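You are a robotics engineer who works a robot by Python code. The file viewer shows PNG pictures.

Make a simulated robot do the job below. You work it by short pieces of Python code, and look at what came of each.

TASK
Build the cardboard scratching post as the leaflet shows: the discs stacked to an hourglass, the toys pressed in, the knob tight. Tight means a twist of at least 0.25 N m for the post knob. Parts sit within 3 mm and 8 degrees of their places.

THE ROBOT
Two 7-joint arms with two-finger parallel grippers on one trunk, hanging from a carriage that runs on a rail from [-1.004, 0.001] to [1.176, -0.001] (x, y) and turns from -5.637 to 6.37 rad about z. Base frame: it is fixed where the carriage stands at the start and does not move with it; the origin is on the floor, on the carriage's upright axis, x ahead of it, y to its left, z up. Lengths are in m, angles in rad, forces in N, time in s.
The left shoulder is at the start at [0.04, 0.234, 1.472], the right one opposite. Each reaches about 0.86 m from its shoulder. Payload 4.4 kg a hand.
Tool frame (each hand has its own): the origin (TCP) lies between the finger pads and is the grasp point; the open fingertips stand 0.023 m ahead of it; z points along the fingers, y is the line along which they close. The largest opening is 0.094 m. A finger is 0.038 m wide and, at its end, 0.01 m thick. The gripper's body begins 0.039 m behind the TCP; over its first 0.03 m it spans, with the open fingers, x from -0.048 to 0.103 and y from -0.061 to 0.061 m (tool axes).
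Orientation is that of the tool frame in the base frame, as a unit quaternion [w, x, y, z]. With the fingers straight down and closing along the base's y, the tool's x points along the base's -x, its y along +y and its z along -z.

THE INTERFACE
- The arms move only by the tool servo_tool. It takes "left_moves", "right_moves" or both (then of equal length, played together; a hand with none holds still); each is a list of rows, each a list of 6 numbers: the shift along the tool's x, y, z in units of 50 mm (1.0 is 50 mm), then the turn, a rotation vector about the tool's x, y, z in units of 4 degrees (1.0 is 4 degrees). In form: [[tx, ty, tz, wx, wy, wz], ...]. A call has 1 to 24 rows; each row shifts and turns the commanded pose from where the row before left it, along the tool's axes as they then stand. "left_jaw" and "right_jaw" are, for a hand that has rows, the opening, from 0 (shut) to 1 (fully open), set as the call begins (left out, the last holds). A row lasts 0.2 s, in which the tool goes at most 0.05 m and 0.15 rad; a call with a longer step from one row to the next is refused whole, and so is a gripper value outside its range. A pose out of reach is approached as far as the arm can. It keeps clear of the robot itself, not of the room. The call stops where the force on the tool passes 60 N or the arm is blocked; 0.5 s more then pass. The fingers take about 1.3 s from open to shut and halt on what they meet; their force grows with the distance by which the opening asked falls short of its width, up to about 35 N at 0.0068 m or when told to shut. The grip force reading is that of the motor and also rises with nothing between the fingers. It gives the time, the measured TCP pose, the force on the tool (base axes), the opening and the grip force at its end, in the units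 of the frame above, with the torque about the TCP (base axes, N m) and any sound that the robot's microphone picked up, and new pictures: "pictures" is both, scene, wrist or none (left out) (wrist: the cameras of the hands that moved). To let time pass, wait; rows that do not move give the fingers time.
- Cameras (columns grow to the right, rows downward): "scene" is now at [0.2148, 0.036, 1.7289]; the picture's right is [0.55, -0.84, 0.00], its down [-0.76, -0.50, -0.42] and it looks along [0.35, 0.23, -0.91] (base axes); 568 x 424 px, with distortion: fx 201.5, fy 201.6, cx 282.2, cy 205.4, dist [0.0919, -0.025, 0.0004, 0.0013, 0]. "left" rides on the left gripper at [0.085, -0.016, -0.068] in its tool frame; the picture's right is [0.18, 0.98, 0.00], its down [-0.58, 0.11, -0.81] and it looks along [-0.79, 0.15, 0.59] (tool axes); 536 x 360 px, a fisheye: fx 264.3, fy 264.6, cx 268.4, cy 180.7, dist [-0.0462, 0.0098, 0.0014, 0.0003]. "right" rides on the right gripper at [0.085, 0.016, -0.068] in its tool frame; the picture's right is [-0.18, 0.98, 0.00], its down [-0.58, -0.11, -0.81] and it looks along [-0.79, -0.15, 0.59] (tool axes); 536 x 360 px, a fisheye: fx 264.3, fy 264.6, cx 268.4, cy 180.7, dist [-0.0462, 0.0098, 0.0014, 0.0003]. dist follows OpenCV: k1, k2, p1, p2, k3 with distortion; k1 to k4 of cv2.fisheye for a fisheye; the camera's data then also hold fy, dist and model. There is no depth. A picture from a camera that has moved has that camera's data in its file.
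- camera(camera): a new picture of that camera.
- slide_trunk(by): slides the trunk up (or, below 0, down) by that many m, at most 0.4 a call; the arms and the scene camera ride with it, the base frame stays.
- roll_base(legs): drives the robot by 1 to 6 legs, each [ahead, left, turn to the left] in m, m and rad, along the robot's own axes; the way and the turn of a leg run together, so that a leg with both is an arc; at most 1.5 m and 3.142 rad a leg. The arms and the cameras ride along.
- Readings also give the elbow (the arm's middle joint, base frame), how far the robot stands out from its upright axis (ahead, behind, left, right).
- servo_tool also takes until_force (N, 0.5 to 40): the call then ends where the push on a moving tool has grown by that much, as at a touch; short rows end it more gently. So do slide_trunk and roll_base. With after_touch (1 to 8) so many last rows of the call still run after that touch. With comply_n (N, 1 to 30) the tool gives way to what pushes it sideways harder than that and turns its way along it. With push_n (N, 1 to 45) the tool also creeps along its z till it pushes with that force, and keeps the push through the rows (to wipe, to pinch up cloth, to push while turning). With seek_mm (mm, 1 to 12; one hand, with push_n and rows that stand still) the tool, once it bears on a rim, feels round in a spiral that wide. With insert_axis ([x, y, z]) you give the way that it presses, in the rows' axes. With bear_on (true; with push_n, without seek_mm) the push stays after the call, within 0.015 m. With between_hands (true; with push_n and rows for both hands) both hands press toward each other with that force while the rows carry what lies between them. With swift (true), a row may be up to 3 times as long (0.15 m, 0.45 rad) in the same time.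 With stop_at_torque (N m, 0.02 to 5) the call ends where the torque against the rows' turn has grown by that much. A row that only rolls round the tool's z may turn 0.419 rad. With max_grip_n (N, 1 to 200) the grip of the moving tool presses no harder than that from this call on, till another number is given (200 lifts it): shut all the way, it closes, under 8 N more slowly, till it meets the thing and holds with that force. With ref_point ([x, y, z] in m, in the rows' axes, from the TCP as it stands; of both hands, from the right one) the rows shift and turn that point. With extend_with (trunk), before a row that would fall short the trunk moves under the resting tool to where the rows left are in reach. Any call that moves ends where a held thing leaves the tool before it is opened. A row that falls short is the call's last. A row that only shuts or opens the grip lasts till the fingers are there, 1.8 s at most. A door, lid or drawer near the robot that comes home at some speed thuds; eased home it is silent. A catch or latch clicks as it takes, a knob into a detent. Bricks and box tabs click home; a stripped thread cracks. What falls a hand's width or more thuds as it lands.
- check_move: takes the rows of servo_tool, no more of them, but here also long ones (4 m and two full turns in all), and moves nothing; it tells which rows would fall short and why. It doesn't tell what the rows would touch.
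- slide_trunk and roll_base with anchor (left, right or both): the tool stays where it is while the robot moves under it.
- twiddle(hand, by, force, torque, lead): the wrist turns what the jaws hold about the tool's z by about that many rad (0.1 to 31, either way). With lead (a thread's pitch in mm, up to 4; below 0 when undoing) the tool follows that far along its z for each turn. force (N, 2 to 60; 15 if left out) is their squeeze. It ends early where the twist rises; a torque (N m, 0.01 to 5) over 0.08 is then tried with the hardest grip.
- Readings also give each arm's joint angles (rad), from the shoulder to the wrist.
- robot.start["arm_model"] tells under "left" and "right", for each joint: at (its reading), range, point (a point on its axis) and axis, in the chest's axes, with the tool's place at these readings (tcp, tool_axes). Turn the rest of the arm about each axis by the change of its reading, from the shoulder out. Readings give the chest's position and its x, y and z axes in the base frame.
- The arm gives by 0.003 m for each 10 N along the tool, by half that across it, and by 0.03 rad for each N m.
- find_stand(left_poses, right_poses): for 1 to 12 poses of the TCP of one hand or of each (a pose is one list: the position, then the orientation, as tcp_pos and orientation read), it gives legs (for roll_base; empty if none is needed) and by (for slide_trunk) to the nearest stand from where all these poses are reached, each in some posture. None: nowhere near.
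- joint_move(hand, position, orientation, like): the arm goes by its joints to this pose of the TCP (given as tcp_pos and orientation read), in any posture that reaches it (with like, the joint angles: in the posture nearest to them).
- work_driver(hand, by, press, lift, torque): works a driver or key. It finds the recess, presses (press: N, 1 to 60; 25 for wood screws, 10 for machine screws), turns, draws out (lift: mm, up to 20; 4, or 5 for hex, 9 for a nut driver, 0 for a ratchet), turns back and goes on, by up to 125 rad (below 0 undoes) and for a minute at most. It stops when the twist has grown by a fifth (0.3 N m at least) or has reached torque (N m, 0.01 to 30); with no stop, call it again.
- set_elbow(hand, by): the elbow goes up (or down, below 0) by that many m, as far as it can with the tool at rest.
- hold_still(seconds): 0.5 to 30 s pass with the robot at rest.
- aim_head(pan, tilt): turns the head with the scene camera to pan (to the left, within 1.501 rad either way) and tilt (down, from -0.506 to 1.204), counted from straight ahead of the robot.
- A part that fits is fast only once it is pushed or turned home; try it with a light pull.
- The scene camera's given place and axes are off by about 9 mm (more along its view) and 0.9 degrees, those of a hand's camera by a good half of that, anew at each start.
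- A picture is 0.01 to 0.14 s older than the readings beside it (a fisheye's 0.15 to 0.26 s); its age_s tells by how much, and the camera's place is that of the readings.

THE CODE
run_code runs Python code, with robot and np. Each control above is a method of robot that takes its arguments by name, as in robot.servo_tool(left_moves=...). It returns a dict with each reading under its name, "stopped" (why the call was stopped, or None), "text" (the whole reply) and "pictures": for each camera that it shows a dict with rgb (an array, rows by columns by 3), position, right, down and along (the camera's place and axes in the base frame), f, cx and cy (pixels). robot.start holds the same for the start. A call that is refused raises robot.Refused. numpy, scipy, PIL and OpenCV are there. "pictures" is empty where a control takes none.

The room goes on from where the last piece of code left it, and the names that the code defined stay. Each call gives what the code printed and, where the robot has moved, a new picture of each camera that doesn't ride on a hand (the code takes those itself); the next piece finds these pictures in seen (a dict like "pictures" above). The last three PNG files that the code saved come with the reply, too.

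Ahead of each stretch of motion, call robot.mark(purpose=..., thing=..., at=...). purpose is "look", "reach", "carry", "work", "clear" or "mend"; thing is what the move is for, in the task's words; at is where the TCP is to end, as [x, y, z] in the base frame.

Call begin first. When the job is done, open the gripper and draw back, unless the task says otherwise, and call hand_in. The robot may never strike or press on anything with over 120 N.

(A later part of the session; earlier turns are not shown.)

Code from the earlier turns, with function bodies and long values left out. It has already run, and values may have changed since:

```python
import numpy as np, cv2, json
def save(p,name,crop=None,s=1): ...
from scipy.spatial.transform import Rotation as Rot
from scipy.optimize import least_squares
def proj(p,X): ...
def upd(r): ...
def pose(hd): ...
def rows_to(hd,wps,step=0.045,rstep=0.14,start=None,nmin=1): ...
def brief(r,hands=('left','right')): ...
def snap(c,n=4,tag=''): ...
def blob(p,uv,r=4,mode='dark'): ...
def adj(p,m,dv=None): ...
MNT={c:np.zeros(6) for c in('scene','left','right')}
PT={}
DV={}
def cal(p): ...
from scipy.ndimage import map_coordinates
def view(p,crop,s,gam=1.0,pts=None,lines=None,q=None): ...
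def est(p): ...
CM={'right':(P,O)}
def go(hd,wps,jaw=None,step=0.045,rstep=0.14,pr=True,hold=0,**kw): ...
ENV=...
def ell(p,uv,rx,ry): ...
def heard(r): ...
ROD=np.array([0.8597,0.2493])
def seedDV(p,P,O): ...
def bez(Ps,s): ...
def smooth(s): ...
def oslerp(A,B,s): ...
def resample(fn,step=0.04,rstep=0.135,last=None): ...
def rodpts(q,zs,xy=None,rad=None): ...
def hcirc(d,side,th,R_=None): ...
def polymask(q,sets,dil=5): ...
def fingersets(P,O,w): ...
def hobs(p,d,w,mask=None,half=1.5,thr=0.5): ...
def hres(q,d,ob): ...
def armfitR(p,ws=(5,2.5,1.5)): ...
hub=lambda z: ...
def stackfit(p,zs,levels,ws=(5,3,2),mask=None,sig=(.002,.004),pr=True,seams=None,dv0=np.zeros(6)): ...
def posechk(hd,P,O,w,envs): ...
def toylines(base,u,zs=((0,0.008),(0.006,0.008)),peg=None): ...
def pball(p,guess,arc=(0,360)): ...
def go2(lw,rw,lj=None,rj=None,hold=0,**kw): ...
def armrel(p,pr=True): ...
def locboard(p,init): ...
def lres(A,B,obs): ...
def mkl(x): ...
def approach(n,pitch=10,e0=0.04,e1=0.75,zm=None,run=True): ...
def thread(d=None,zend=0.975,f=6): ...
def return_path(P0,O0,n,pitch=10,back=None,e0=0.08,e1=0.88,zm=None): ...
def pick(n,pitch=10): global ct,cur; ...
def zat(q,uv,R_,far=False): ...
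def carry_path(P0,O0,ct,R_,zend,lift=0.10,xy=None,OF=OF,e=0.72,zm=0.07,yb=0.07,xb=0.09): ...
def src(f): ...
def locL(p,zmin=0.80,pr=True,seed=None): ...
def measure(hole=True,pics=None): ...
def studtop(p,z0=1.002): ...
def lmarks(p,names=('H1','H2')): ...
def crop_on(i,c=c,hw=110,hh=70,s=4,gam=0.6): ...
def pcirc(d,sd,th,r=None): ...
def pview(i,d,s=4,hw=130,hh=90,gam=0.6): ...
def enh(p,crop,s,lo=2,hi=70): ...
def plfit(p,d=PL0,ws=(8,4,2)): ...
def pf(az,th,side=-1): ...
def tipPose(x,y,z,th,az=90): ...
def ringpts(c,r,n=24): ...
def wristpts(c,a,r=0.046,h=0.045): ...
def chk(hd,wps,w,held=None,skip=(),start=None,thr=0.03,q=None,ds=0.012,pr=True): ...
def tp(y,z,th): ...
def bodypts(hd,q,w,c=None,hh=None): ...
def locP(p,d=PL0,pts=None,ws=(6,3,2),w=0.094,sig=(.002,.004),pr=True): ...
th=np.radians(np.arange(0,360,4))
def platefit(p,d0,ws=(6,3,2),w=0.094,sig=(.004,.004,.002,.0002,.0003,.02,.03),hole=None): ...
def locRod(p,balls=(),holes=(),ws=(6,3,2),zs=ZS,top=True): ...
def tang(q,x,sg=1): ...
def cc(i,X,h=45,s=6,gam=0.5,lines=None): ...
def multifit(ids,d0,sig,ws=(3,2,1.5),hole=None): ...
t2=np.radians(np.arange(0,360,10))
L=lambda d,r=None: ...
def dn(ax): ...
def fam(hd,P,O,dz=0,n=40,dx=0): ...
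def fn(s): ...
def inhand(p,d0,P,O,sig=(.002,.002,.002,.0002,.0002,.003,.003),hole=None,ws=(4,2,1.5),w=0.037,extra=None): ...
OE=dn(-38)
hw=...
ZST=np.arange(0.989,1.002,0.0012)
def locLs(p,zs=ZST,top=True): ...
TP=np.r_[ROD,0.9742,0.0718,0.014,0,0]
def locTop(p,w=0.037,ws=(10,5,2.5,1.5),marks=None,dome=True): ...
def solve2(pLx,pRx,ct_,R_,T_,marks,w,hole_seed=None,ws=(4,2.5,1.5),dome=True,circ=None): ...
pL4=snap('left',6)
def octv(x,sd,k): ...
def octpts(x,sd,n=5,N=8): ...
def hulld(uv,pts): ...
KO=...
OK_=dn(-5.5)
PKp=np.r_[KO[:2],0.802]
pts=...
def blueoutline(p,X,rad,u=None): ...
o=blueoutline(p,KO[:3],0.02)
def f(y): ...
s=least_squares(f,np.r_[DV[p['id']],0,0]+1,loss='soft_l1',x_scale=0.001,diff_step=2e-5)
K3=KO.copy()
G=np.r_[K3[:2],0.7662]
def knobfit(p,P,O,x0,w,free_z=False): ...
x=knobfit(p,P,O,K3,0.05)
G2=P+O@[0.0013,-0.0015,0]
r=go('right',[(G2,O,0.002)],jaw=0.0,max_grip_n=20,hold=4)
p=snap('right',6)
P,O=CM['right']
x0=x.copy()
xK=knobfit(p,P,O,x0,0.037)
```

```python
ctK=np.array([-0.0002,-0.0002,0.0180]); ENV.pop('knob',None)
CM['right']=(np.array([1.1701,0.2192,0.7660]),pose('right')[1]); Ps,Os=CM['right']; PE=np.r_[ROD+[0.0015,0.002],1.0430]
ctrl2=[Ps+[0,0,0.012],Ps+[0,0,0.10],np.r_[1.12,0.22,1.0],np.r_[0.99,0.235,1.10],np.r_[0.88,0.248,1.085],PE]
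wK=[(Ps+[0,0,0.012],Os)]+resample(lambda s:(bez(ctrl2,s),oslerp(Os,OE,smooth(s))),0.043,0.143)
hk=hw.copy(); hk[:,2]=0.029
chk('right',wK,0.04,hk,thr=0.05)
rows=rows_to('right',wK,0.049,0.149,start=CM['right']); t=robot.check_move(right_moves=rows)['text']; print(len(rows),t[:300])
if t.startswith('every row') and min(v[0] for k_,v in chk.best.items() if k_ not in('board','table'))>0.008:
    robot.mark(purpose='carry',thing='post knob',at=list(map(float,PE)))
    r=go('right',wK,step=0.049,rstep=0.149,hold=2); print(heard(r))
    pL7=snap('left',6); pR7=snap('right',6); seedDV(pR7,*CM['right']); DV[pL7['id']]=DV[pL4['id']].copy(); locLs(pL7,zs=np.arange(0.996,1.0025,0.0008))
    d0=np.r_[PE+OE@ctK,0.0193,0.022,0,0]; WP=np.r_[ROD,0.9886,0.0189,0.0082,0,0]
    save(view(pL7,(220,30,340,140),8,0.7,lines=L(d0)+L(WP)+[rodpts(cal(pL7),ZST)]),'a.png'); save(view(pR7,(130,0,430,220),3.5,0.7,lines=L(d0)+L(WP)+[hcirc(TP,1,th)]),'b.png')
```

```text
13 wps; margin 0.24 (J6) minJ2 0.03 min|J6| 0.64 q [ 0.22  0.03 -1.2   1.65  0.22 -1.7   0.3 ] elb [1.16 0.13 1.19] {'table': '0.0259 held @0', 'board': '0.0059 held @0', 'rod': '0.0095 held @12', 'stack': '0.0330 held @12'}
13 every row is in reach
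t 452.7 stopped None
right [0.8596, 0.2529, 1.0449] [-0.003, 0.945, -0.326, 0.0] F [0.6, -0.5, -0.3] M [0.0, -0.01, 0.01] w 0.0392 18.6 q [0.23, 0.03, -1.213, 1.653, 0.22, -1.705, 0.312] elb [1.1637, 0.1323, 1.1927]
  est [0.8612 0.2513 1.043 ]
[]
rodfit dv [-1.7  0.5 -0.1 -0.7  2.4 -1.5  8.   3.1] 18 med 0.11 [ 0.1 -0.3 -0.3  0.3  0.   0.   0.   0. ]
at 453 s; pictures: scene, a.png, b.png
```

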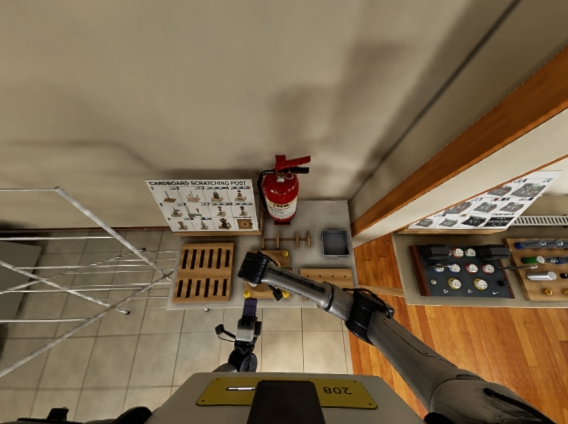

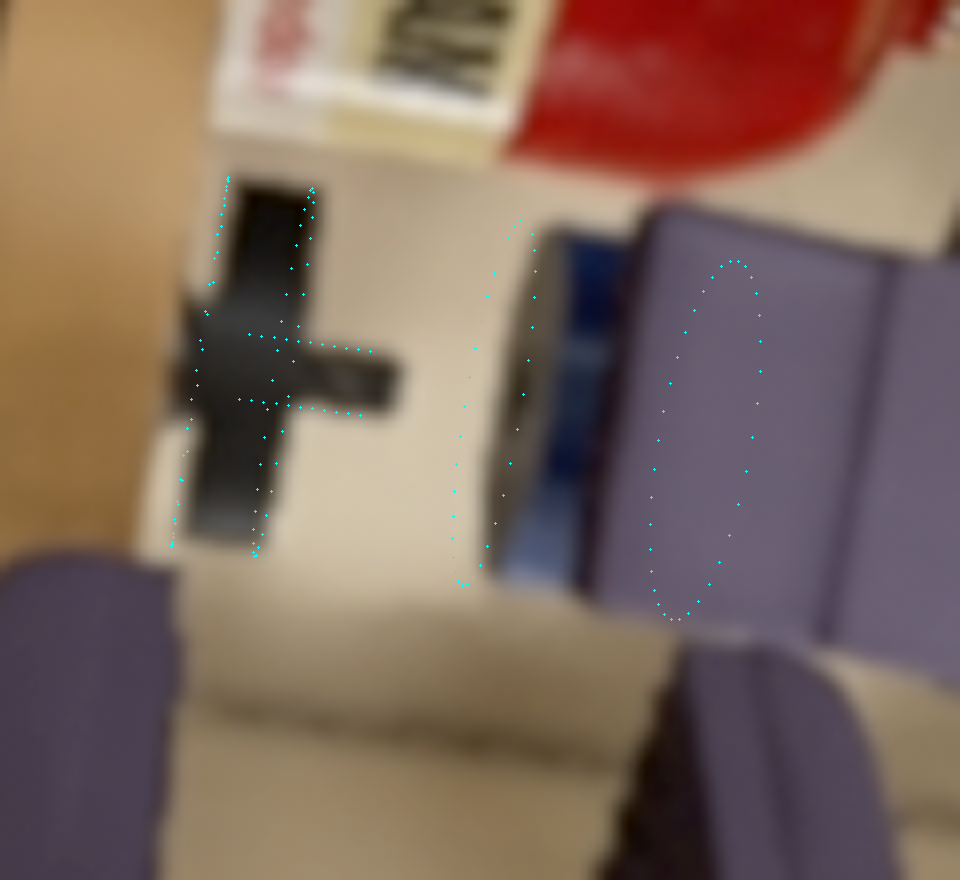

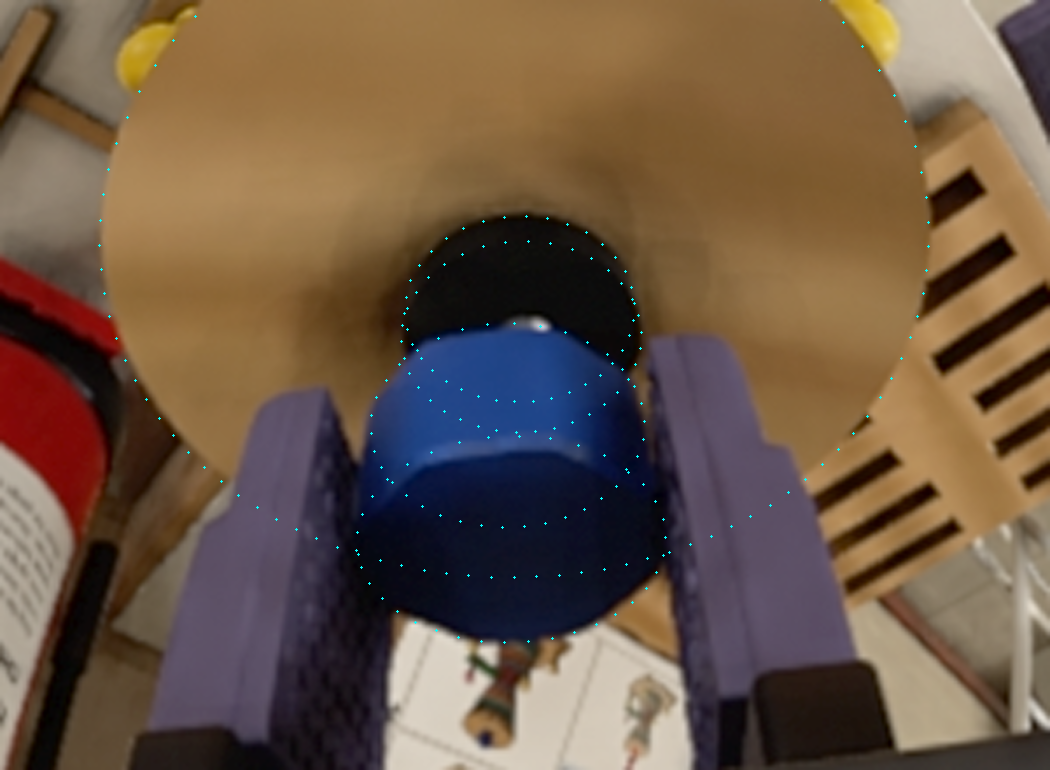

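```python
qL=cal(pL7); dd=WP+[0,0,0.001,0,0,0,0]
for ww in (3,2):
    ob=hobs(pL7,dd,ww,None,thr=2); s=least_squares(lambda x:np.r_[hres(qL,x,ob)/0.5,(x-WP)/np.array([.0003,.0003,.002,.001,.001,.01,.01])],dd,loss='soft_l1',x_scale=0.001); dd=s.x
print('washer',np.round((dd[:2]-ROD)*1000,2),np.round(dd[2:5],4),np.degrees(dd[5:])); WP=np.r_[ROD,dd[2],0.0189,0.0086,0,0]
P,O=est(pR7); x0=xK.copy(); x0[:3]=P+O@ctK; x0[5]=xK[5]+np.radians(-38+5.5); xx=knobfit(pR7,P,O,x0,0.039)
ctK=O.T@(xx[:3]-P)
DV[pR7['id']]=DV[pR7['id']].copy(); P,O=CM['right']; seedDV(pR7,P+[0,0,0.002],O)
circ=np.r_[ROD,WP[2]-0.0043,0.0189,0,0,0]
h=solve2(pL7,pR7,ctK,0.0190,0.022,None,0.039,ws=(4,2.5,1.5),circ=circ)
hb=blob(pL7,np.array([220+522/8-.44,30+400/8-.44]),2.5); print('bore',hb,proj(qL,hcirc(h,-1,0,1e-9)[0]))
save(view(pL7,(220,30,340,140),8,0.7,lines=L(h)+L(WP)+[hcirc(h,-1,t2[::3],0.004),rodpts(cal(pL7),ZST)]),'a.png'); save(view(pR7,(220,45,340,195),7,0.6,lines=L(h)+L(WP,0.004)),'b.png'); save(enh(pL7,(270,52,305,108),14,2,60),'c.png')
```

```text
washer [-0.24  0.17] [0.9891 0.0184 0.0082] [ 0.3181 -0.0719]
knob in tool [-0.06 -0.39 18.35] R,H [19.9 22.1] rot 2.5 43 med 0.81
dv [ 0.2 -0.5 -0.5  0.7  0.1  0.1  0.1 -0.1 -0.3 -0.3 -0.4  0. ] 52 23 12 med 0.22 0.10 0.07 []
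off [1.03 2.94] z 1.0246 tilt [-0.09 -0.41]
bore [284.6916  78.8318] [280.5458  78.6627]
at 453 s; pictures: a.png, b.png, c.png
```

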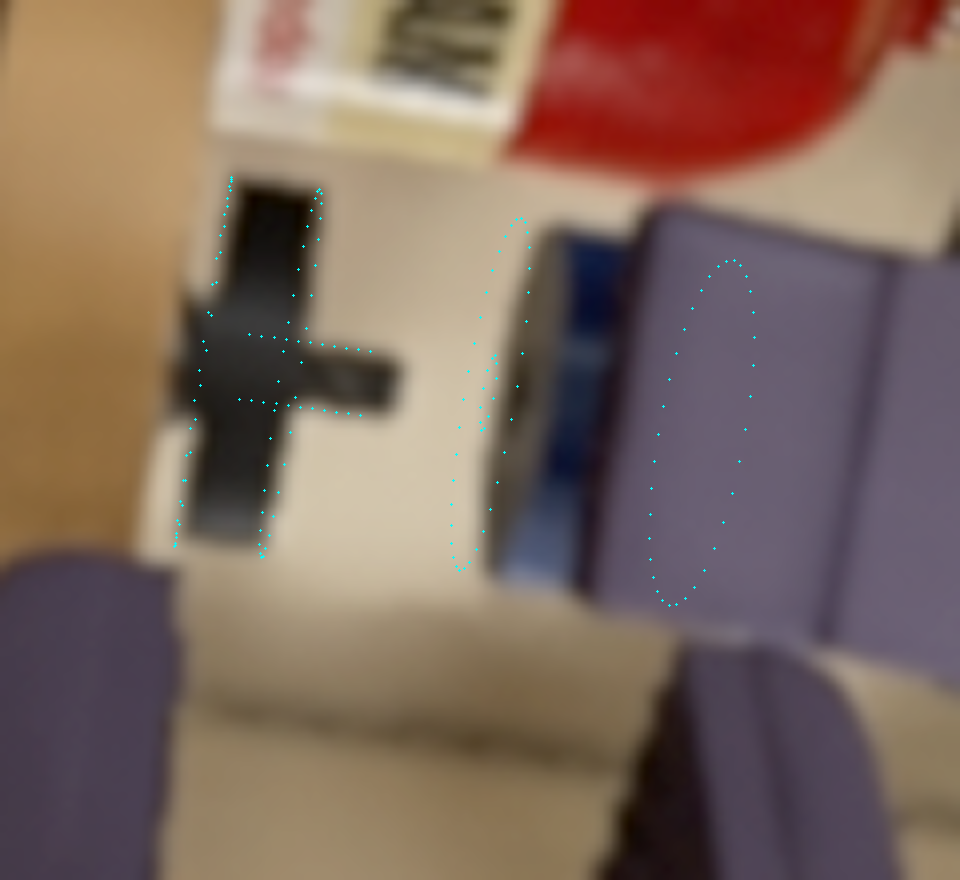

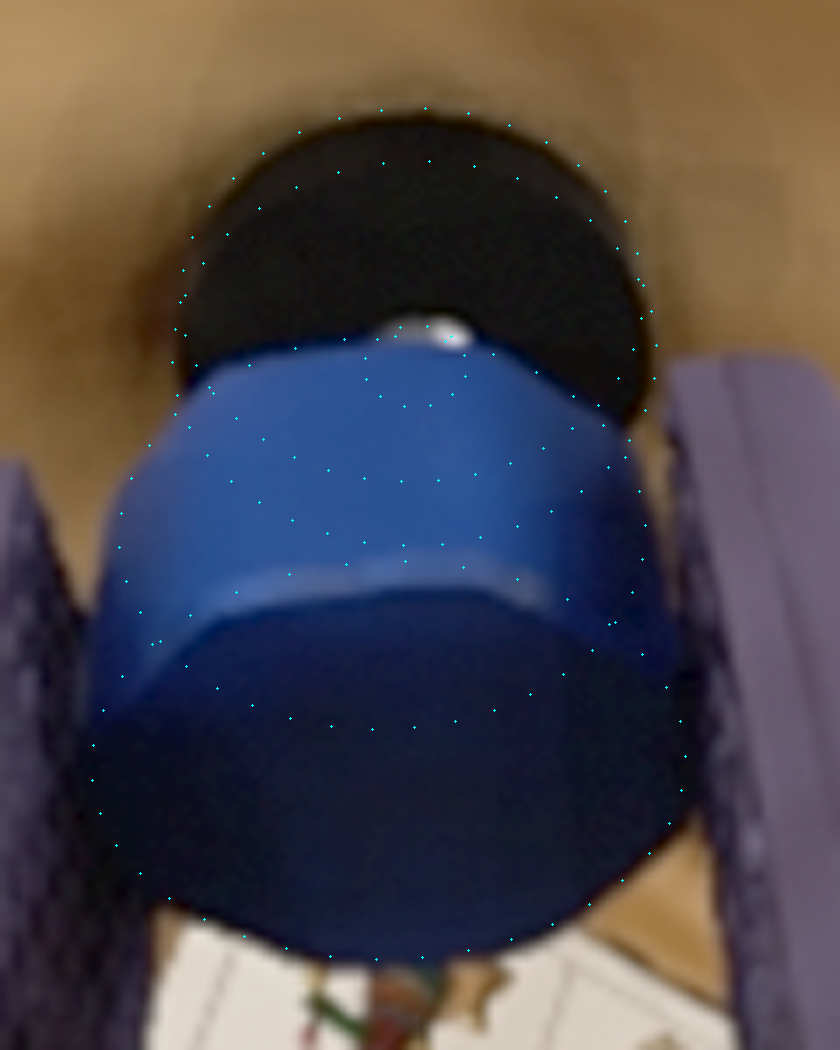

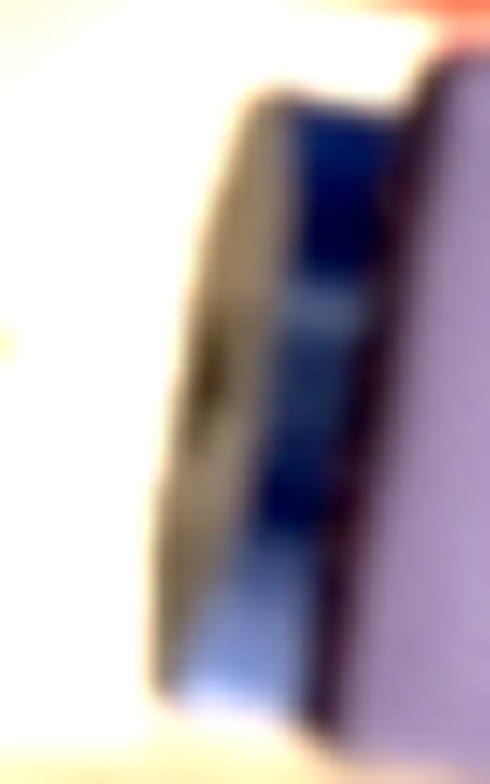

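```python
P,O=CM['right']; seedDV(pR7,P+[0.001,-0.001,0.0045],O)
h=solve2(pL7,pR7,ctK,0.0190,0.022,None,0.039,ws=(4,2.5,1.5),circ=circ)
print('bore',hb,proj(qL,hcirc(h,-1,0,1e-9)[0]),'axis there',proj(qL,np.r_[ROD,h[2]-0.011]))
Pq,Oq=est(pR7); print(Pq,pose('right')[0]); fp=np.array([[x,sg*(0.0196+t),0.0225] for x in np.linspace(-.019,.019,12) for sg in(-1,1) for t in(0,0.01)])@Oq.T+Pq
save(view(pL7,(220,30,340,140),8,0.7,lines=L(h)+[hcirc(h,-1,t2[::3],0.004),rodpts(cal(pL7),ZST),fp]),'a.png'); save(view(pR7,(130,0,430,200),3.5,0.6,lines=L(h)+L(WP,0.004)+[hcirc(TP,1,th)]),'b.png')
```

```text
dv [ 0.3 -0.6 -0.4  0.8 -0.5  0.1  0.1 -0.1 -0.2 -0.2 -0.3  0. ] 53 23 10 med 0.22 0.11 0.09 []
off [1.1  2.84] z 1.0248 tilt [-0.12 -0.42]
bore [284.6916  78.8318] [280.7119  78.8359] axis there [281.0809  79.9308]
[0.8606 0.2517 1.0431] [0.8596 0.2529 1.0449]
at 453 s; pictures: a.png, b.png
```

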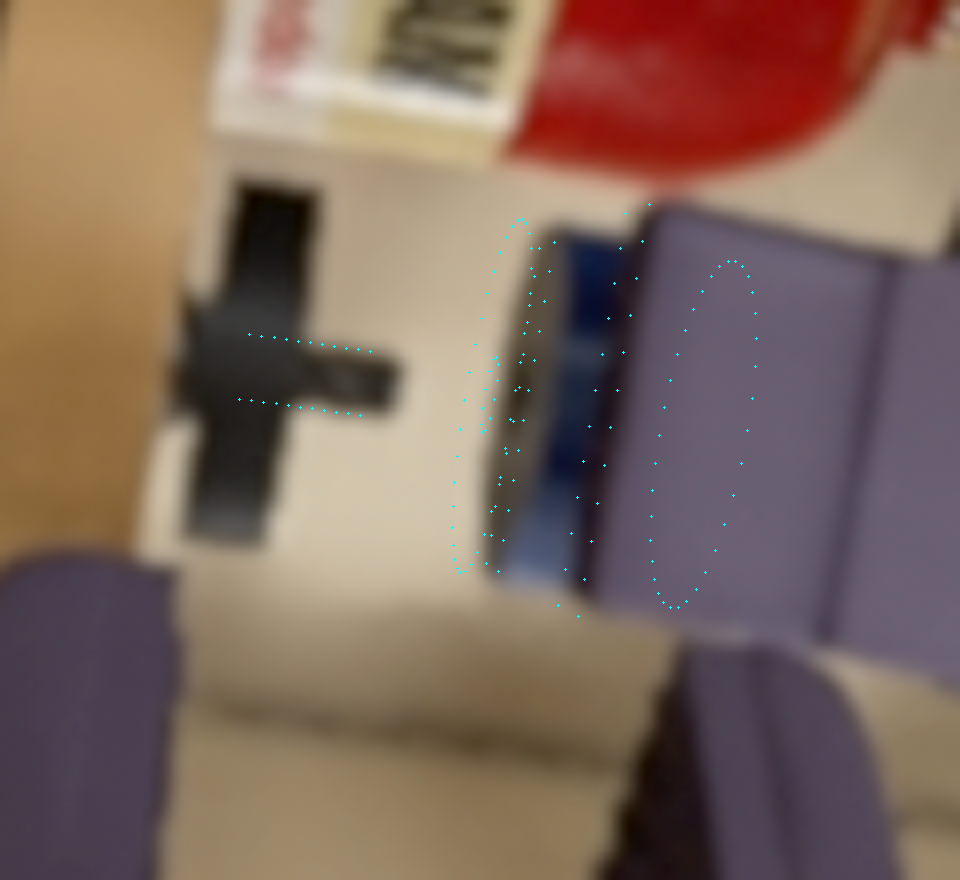

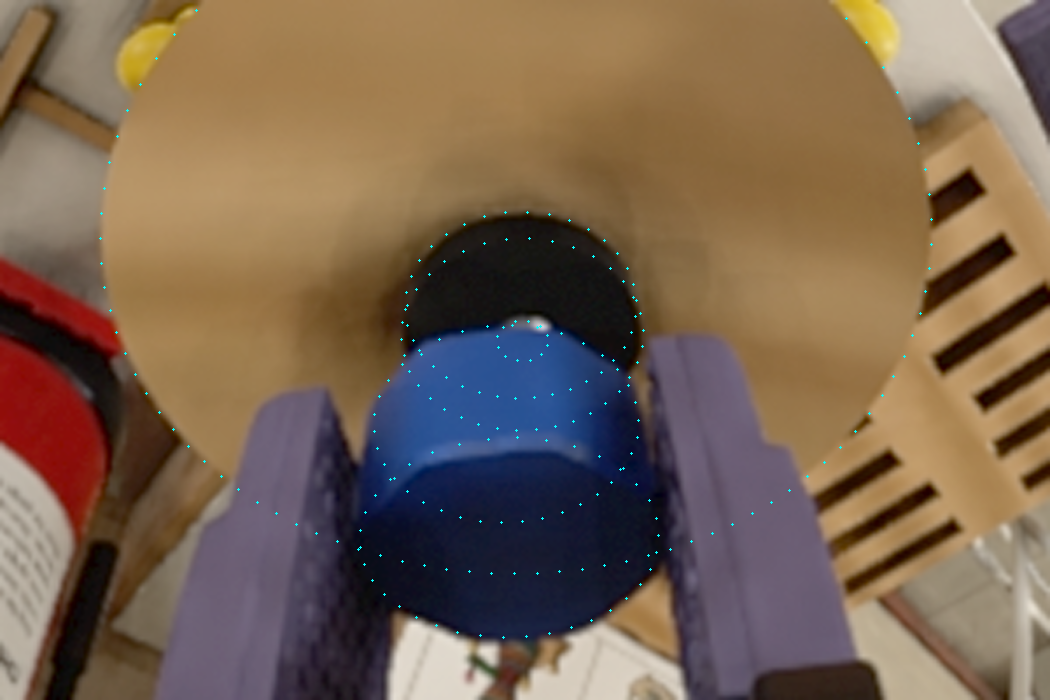

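```python
P1,O1=est(pR7); O1=pose('right')[1] if False else O1; CM['right']=(P1,O1)
Ov=oslerp(O1,OE,0.7); P2=P1+[-0.0010,-0.0027,-0.0105]+(O1@[0,0,0.026]-Ov@[0,0,0.026])
robot.mark(purpose='carry',thing='post knob',at=list(map(float,P2-[0,0,0.005])))
r=go('right',[(P2,Ov,0.005)],hold=2); print(heard(r))
pL8=snap('left',8); pR8=snap('right',6); seedDV(pR8,*CM['right']); DV[pL8['id']]=DV[pL7['id']].copy(); locLs(pL8,zs=np.arange(0.996,1.0025,0.0008),top=False); qL=cal(pL8)
ctK2=ctK+[0,0,-0.0016]
h=solve2(pL8,pR8,ctK2,0.0190,0.019,None,0.039,ws=(3,2,1.5),circ=circ); print(est(pR8)[0],pose('right')[0])
save(view(pL8,(235,42,305,112),13,0.7,lines=[hcirc(h,-1,t2),hcirc(h,-1,t2[::3],0.004),rodpts(cal(pL8),ZST)]),'a.png'); save(view(pR8,(220,55,340,195),7,0.6,lines=L(h)+L(WP,0.004)),'b.png')
```

```text
t 453.7 stopped None
right [0.8589, 0.2479, 1.0337] [0.001, 0.946, -0.325, 0.001] F [-0.1, -0.5, -1.1] M [-0.01, 0.03, -0.02] w 0.0392 19.0 q [0.222, 0.024, -1.216, 1.62, 0.22, -1.676, 0.309] elb [1.1655, 0.1293, 1.1953]
  est [0.8596 0.2491 1.0326]
[]
rodfit dv [-1.9  0.6 -0.9 -2.3  1.2 -0.9  8.   2.9] 18 med 0.04 [ 0.1 -0.2 -0.4  0.3  0.1  0. ]
dv [ 0.9 -0.7 -0.7  0.4  1.6  0.   0.3 -0.2 -0.1 -0.3 -0.1 -0.9] 52 22 22 med 0.13 0.08 0.08 []
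off [-0.91 -0.91] z 1.0141 tilt [-0.02  0.24]
[0.8586 0.2481 1.0318] [0.8589 0.2479 1.0337]
at 454 s; pictures: scene, a.png, b.png
```

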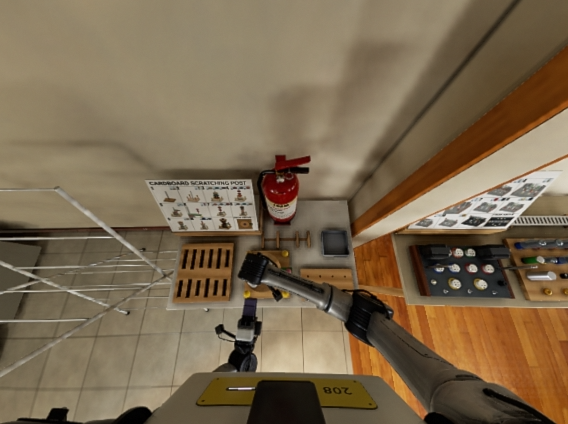

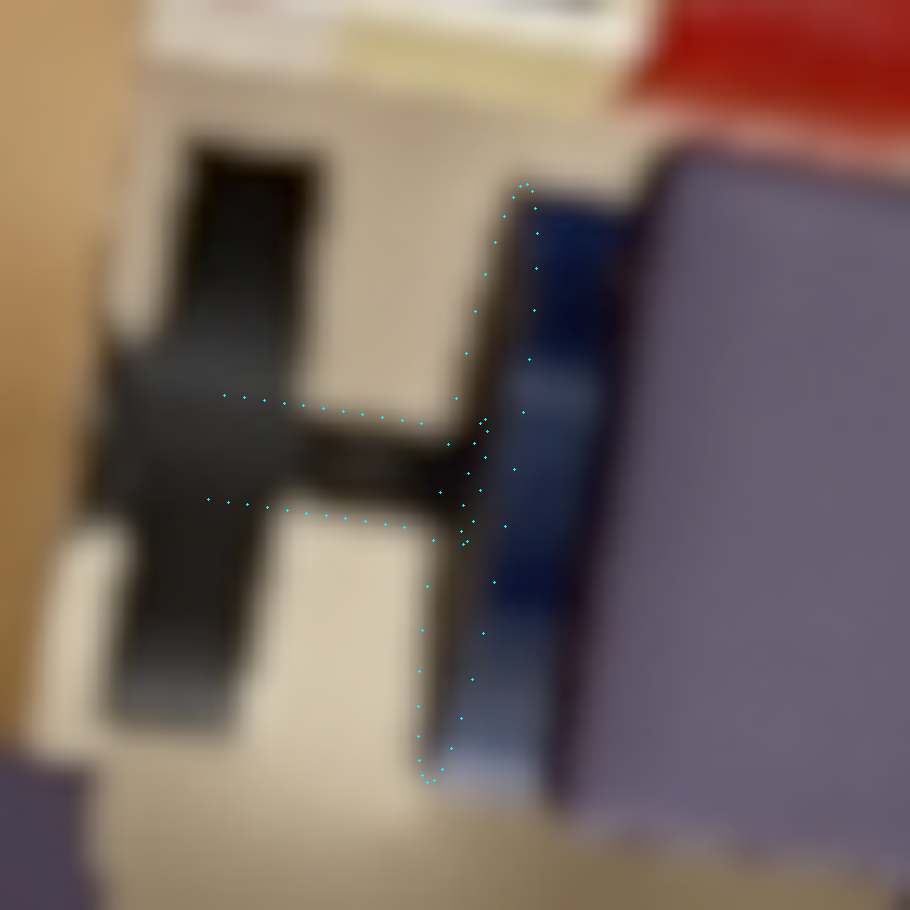

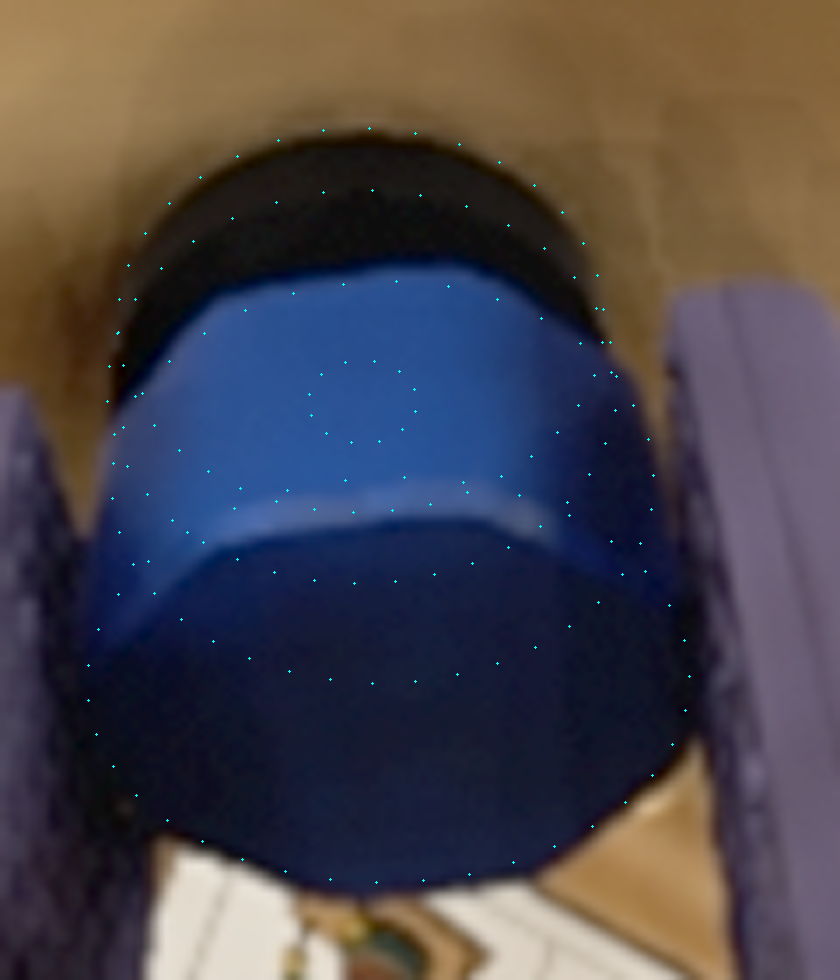

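```python
P1,O1=CM['right']; sh=np.array([0.0007,0.0008,0]); Pr0=pose('right')[0]
robot.mark(purpose='carry',thing='post knob',at=list(map(float,P1+sh+[0,0,-0.004])))
r=go('right',[(P1+sh,O1,0.002),(P1+sh+[0,0,-0.012],O1,0.0015)],until_force=3,comply_n=1.5); print(heard(r)); print(pose('right')[0]-Pr0)
def kstate(tag='a.png',show=True):
    pl=snap('left',8); DV[pl['id']]=DV[pL8['id']].copy(); kstate.p=pl
    if show: save(view(pl,(225,35,315,120),10,0.7,lines=[hcirc(np.r_[ROD,z,0.019,0,0,0],0,t2) for z in (1.0045,)]+L(WP)),tag)
    return pl
kstate(); pR9=snap('right',6); seedDV(pR9,*CM['right']); save(view(pR9,(220,55,340,195),7,0.6,lines=L(WP,0.004)),'b.png')
```

```text
t 455.5 stopped stopped in row 7 (right hand): the force on the tool changed by as much as was asked; the commanded pose now lies on the row's line, as far along as the tool got
right [0.8613, 0.2478, 1.0281] [0.002, 0.946, -0.326, 0.001] F [0.2, -0.1, 0.4] M [0.02, -0.03, -0.02] w 0.0392 18.9 q [0.22, 0.026, -1.216, 1.602, 0.218, -1.656, 0.304] elb [1.1629, 0.1265, 1.1933]
  est [0.862 0.249 1.027]
[]
[ 0.0024 -0.0001 -0.0056]
at 455 s; pictures: scene, a.png, b.png
```

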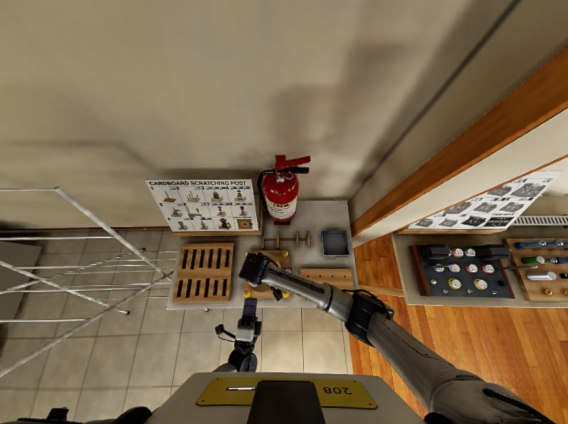

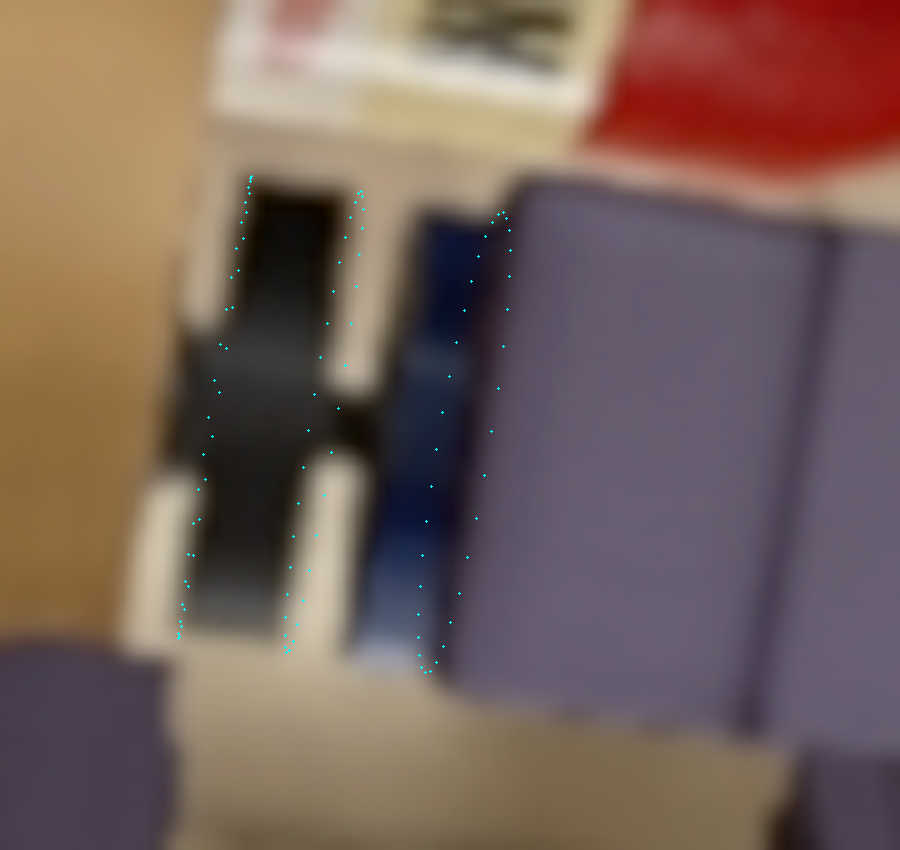

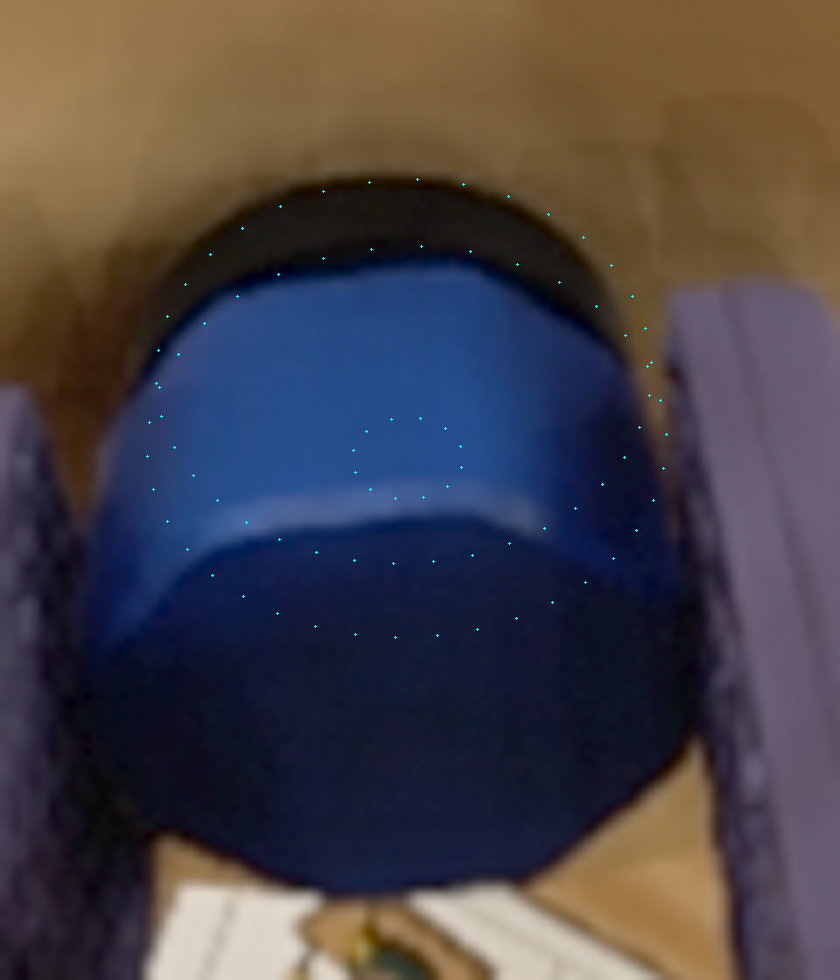

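```python
robot.mark(purpose='work',thing='post knob',at=list(map(float,pose('right')[0]-[0,0,0.005])))
Pr0,Or0=pose('right')
rows=[[0,0,0,0,0,np.degrees(0.235)/4]]*10
r=upd(robot.servo_tool(right_moves=rows,push_n=4,stop_at_torque=0.2)); brief(r,('right',)); print(heard(r)); print(pose('right')[0]-Pr0, Rot.from_matrix(Or0.T@pose('right')[1]).as_rotvec())
print(r['text'][-600:]); kstate()
```

```text
t 458.1 stopped None
right [0.861, 0.2479, 1.0259] [0.001, -0.062, 0.998, -0.003] F [4.7, -0.8, 4.2] M [0.03, 0.01, -0.02] w 0.0392 18.6 q [-0.112, -0.183, -0.799, 1.602, -0.209, -1.656, 2.21] elb [1.0926, 0.0194, 1.1924]
[]
[-0.0003  0.0001 -0.0022] [0.0027 0.0012 2.3538]
t: [0.03, 0.01, -0.02]
right_gripper_width: 0.0392
right_gripper_force: 18.6
right_joint angles: [-0.112, -0.183, -0.799, 1.602, -0.209, -1.656, 2.21]
right_elbow: [1.0926, 0.0194, 1.1924]
right joints allow a turn about the tool's z of: [0.0, -6.283]
the right upper arm leant on something, up to 13 N
trunk travel left (down, up): [-0.693, 0.077]
robot x, y, heading: [0.9471, -0.0041, 1.556]
stands out: [0.304, 0.192, 0.432, 0.302]
chest position: [0.9463, -0.0005, 1.5557]
chest axes: [[0.0136, 0.9999, 0.0001], [-0.9999, 0.0136, -0.0007], [-0.0007, -0.0001, 1.0]]
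head pan, tilt: [0.002, 1.201]
at 458 s; pictures: scene, a.png
```

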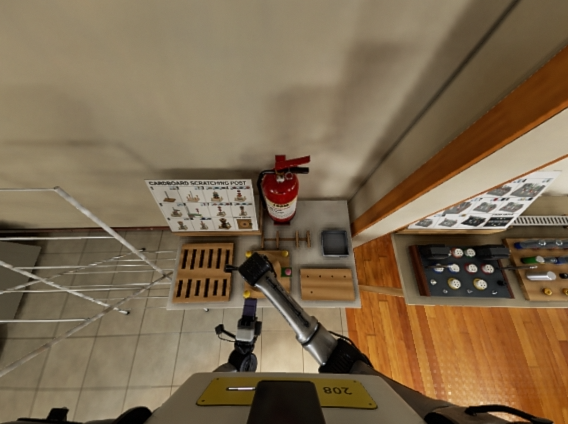

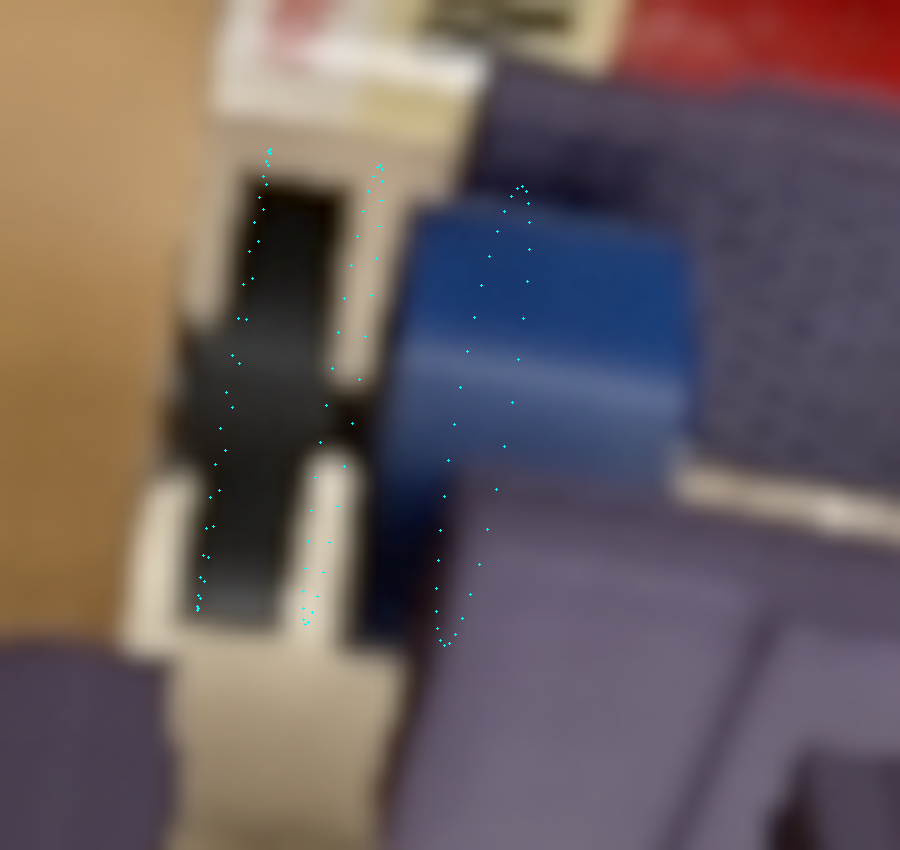

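```python
Pn,On=pose('right'); CM['right']=(Pn,On)
def rollw(P,O,ang,n): return [(P,O@Rot.from_rotvec([0,0,ang*i/n]).as_matrix()) for i in range(1,n+1)]
for ang in (-2.35,-3.2,-4.4,-5.2):
    print(ang,end=' '); chk('right',rollw(Pn,On,ang,int(abs(ang)/0.1)),0.052,thr=0.05,skip=('rod','stack'))
rows=[[0.]*6]+[[0,0,0,0,0,-np.degrees(0.40)/4]]*11
print(robot.check_move(right_moves=rows)['text'][:600])
```

```text
-2.35 23 wps; margin 0.22 (J2) minJ2 -0.18 min|J6| 1.60 q [ 0.39  0.07 -1.42  1.61  0.4  -1.6   0.5 ] elb [1.18 0.18 1.21] {'lhand': '0.0492 finger @0'}
-3.2 32 wps; margin 0.22 (J2) minJ2 -0.18 min|J6| 1.50 q [ 0.57  0.08 -1.64  1.61  0.57 -1.5  -0.17] elb [1.18 0.24 1.24] {'lhand': '0.0492 finger @0'}
-4.4 44 wps; margin 0.22 (J2) minJ2 -0.18 min|J6| 1.32 q [ 0.81  0.03 -1.93  1.61  0.78 -1.32 -1.14] elb [1.17 0.3  1.29] {'lhand': '0.0492 finger @32'}
-5.2 52 wps; margin 0.22 (J2) minJ2 -0.18 min|J6| 1.19 q [ 0.96 -0.04 -2.1   1.61  0.89 -1.19 -1.82] elb [1.14 0.33 1.33] {'lhand': '0.0492 finger @32'}
every row is in reach
at 458 s; pictures: scene
```

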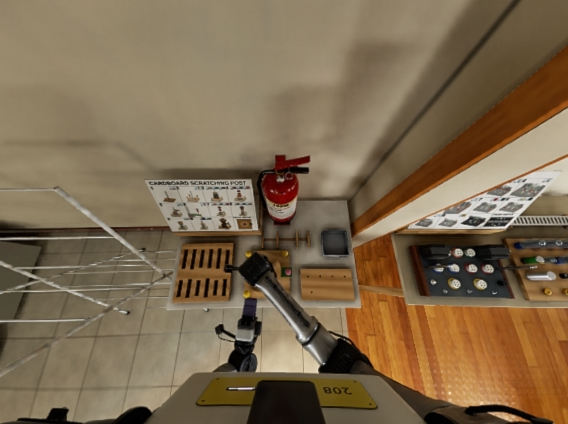

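```python
robot.mark(purpose='mend',thing='post knob',at=list(map(float,Pn)))
r=upd(robot.servo_tool(right_moves=rows+[[0.]*6],right_jaw=0.052/0.094)); brief(r,('right',)); print(heard(r))
print([l for l in r['text'].split('\n') if 'allow' in l or 'leant' in l])
kstate(); p=snap('right',6); pR10=p; P,O=pose('right'); DV[p['id']]=np.zeros(6)
save(view(p,(130,20,430,230),3.5,0.6,lines=L(WP)+[hcirc(TP,1,th)]),'b.png')
```

```text
t 462.3 stopped None
right [0.86, 0.2492, 1.0248] [0.001, 0.767, 0.641, 0.0] F [-0.1, -0.6, -0.5] M [0.05, 0.03, 0.0] w 0.0522 0.1 q [0.812, 0.026, -1.923, 1.595, 0.773, -1.323, -1.159] elb [1.1668, 0.3024, 1.2904]
[]
["right joints allow a turn about the tool's z of: [4.189, -2.269]"]
at 462 s; pictures: scene, a.png, b.png
```

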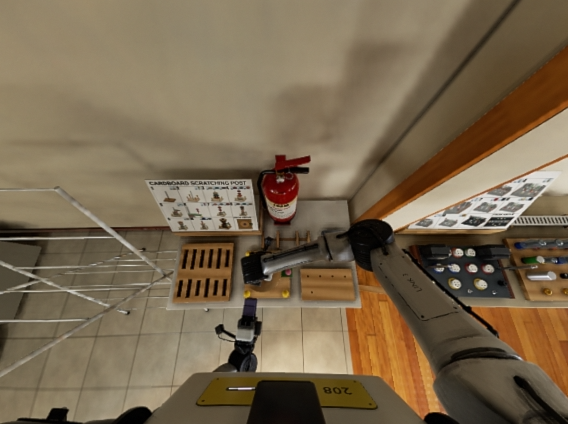

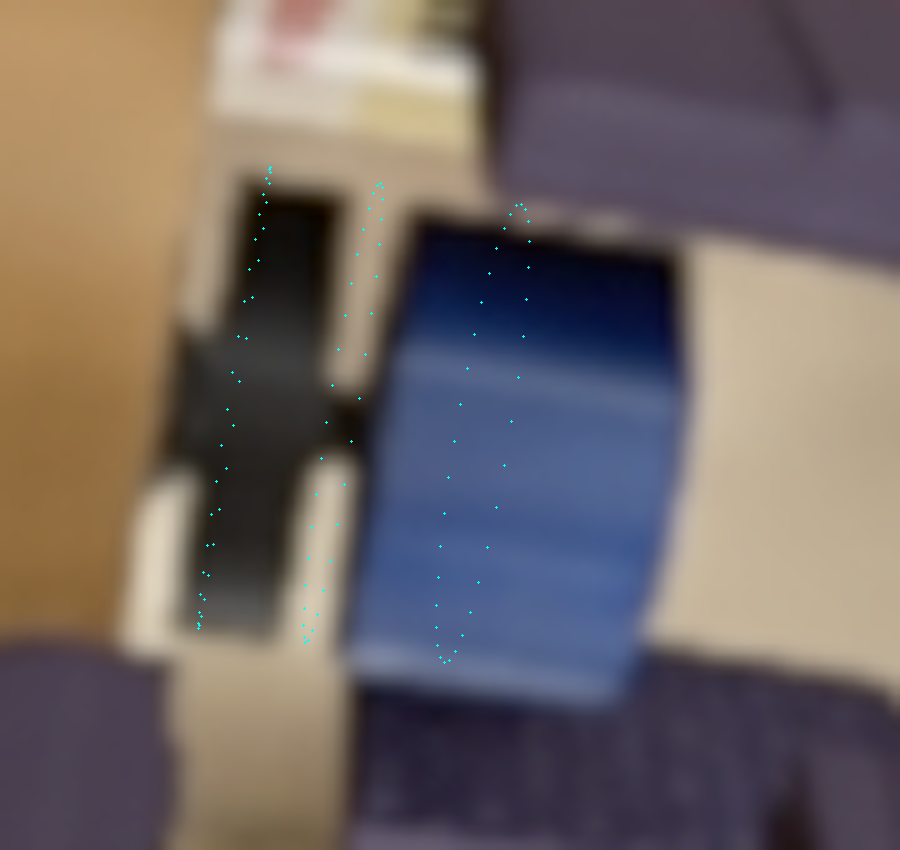

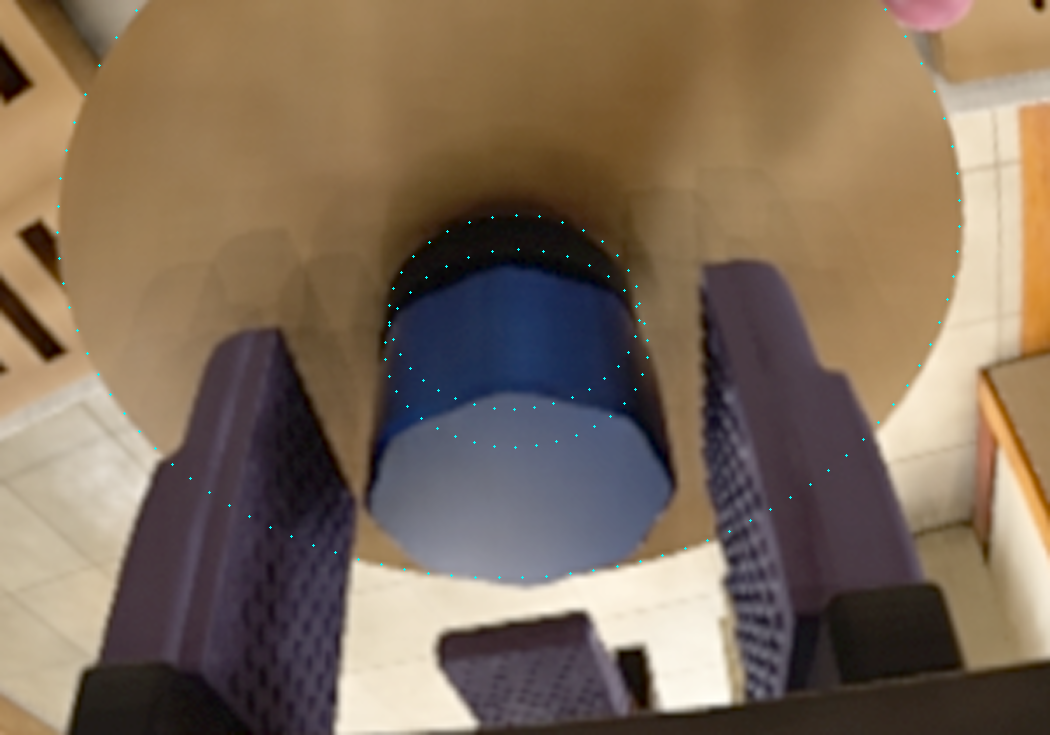

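```python
def locWP(p,w=0.052,ws=(4,2.5,1.5)):
    for ww in ws:
        q=cal(p); P,O=est(p); m=polymask(q,fingersets(P,O,w),3); m[228:]=1
        hd_=np.r_[ROD,1.008,0.0215,0.023,0,0]; cv2.fillPoly(m,[cv2.convexHull(proj(q,np.vstack([hcirc(hd_,1,t2),hcirc(hd_,-1,t2)])).astype(np.int32))],1)
        ob=[o for o in hobs(p,TP,ww,m,thr=1.0) if o[0]==1]; od=[o for o in hobs(p,WP,ww,m,thr=1.0) if o[0]==-1]
        def f(v):
            qq=adj(p,MNT['right'],v[:6]); Tp=TP.copy(); Tp[:2]+=v[6:8]; Tp[3]+=v[8]; DD=WP.copy(); DD[3]+=v[9]
            return np.r_[hres(qq,Tp,ob),hres(qq,DD,od)/0.6 if od else [],v/np.array([.003]*3+[.004]*3+[.0004,.0004,.0003,.0003])]
        s=least_squares(f,np.r_[DV[p['id']],0,0,0,0],loss='soft_l1',f_scale=0.8,x_scale=0.001); DV[p['id']]=s.x[:6]
    P,O=est(p); print('dv',np.round(s.x*1000,1),len(ob),len(od),'TCP off axis',np.round((P[:2]-ROD)*1000,1),'z %.4f'%P[2],'tilt',np.round(np.degrees(O[:2,2]),2)); return P,O
P,O=locWP(pR10)
for a0 in np.radians([0,15,30]):
    x=knobfit(pR10,P,O,np.r_[ROD,1.0085,0.0199,0.022,a0],0.052,free_z=True); print(np.round((x[:2]-ROD)*1000,1),x[2],np.degrees(x[5])%45)
save(view(pR10,(220,70,340,200),7,0.6,lines=[octpts(x,1),octpts(x,-1),hcirc(WP,-1,t2)]),'b.png')
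```

```text
dv [ 0.2 -2.5 -0.5  5.   3.5  0.1 -0.  -0.7 -0.   0.2] 37 13 TCP off axis [-1.  -0.8] z 1.0242 tilt [0.03 0.2 ]
knob in tool [-5.07  0.3  19.13] R,H [19.8 22.2] rot -15.8 57 med 0.40
[-1.6 -5.7] 1.0050285357122921 29.189444108134452
knob in tool [-5.11  0.29 19.12] R,H [19.8 22.2] rot 14.0 57 med 0.38
[-1.6 -5.8] 1.0050337514233667 29.033214749029483
knob in tool [-5.01  0.3  19.05] R,H [19.8 22.2] rot -0.9 57 med 0.38
[-1.5 -5.7] 1.0051094448282138 29.107794889362967
at 462 s; pictures: b.png
```

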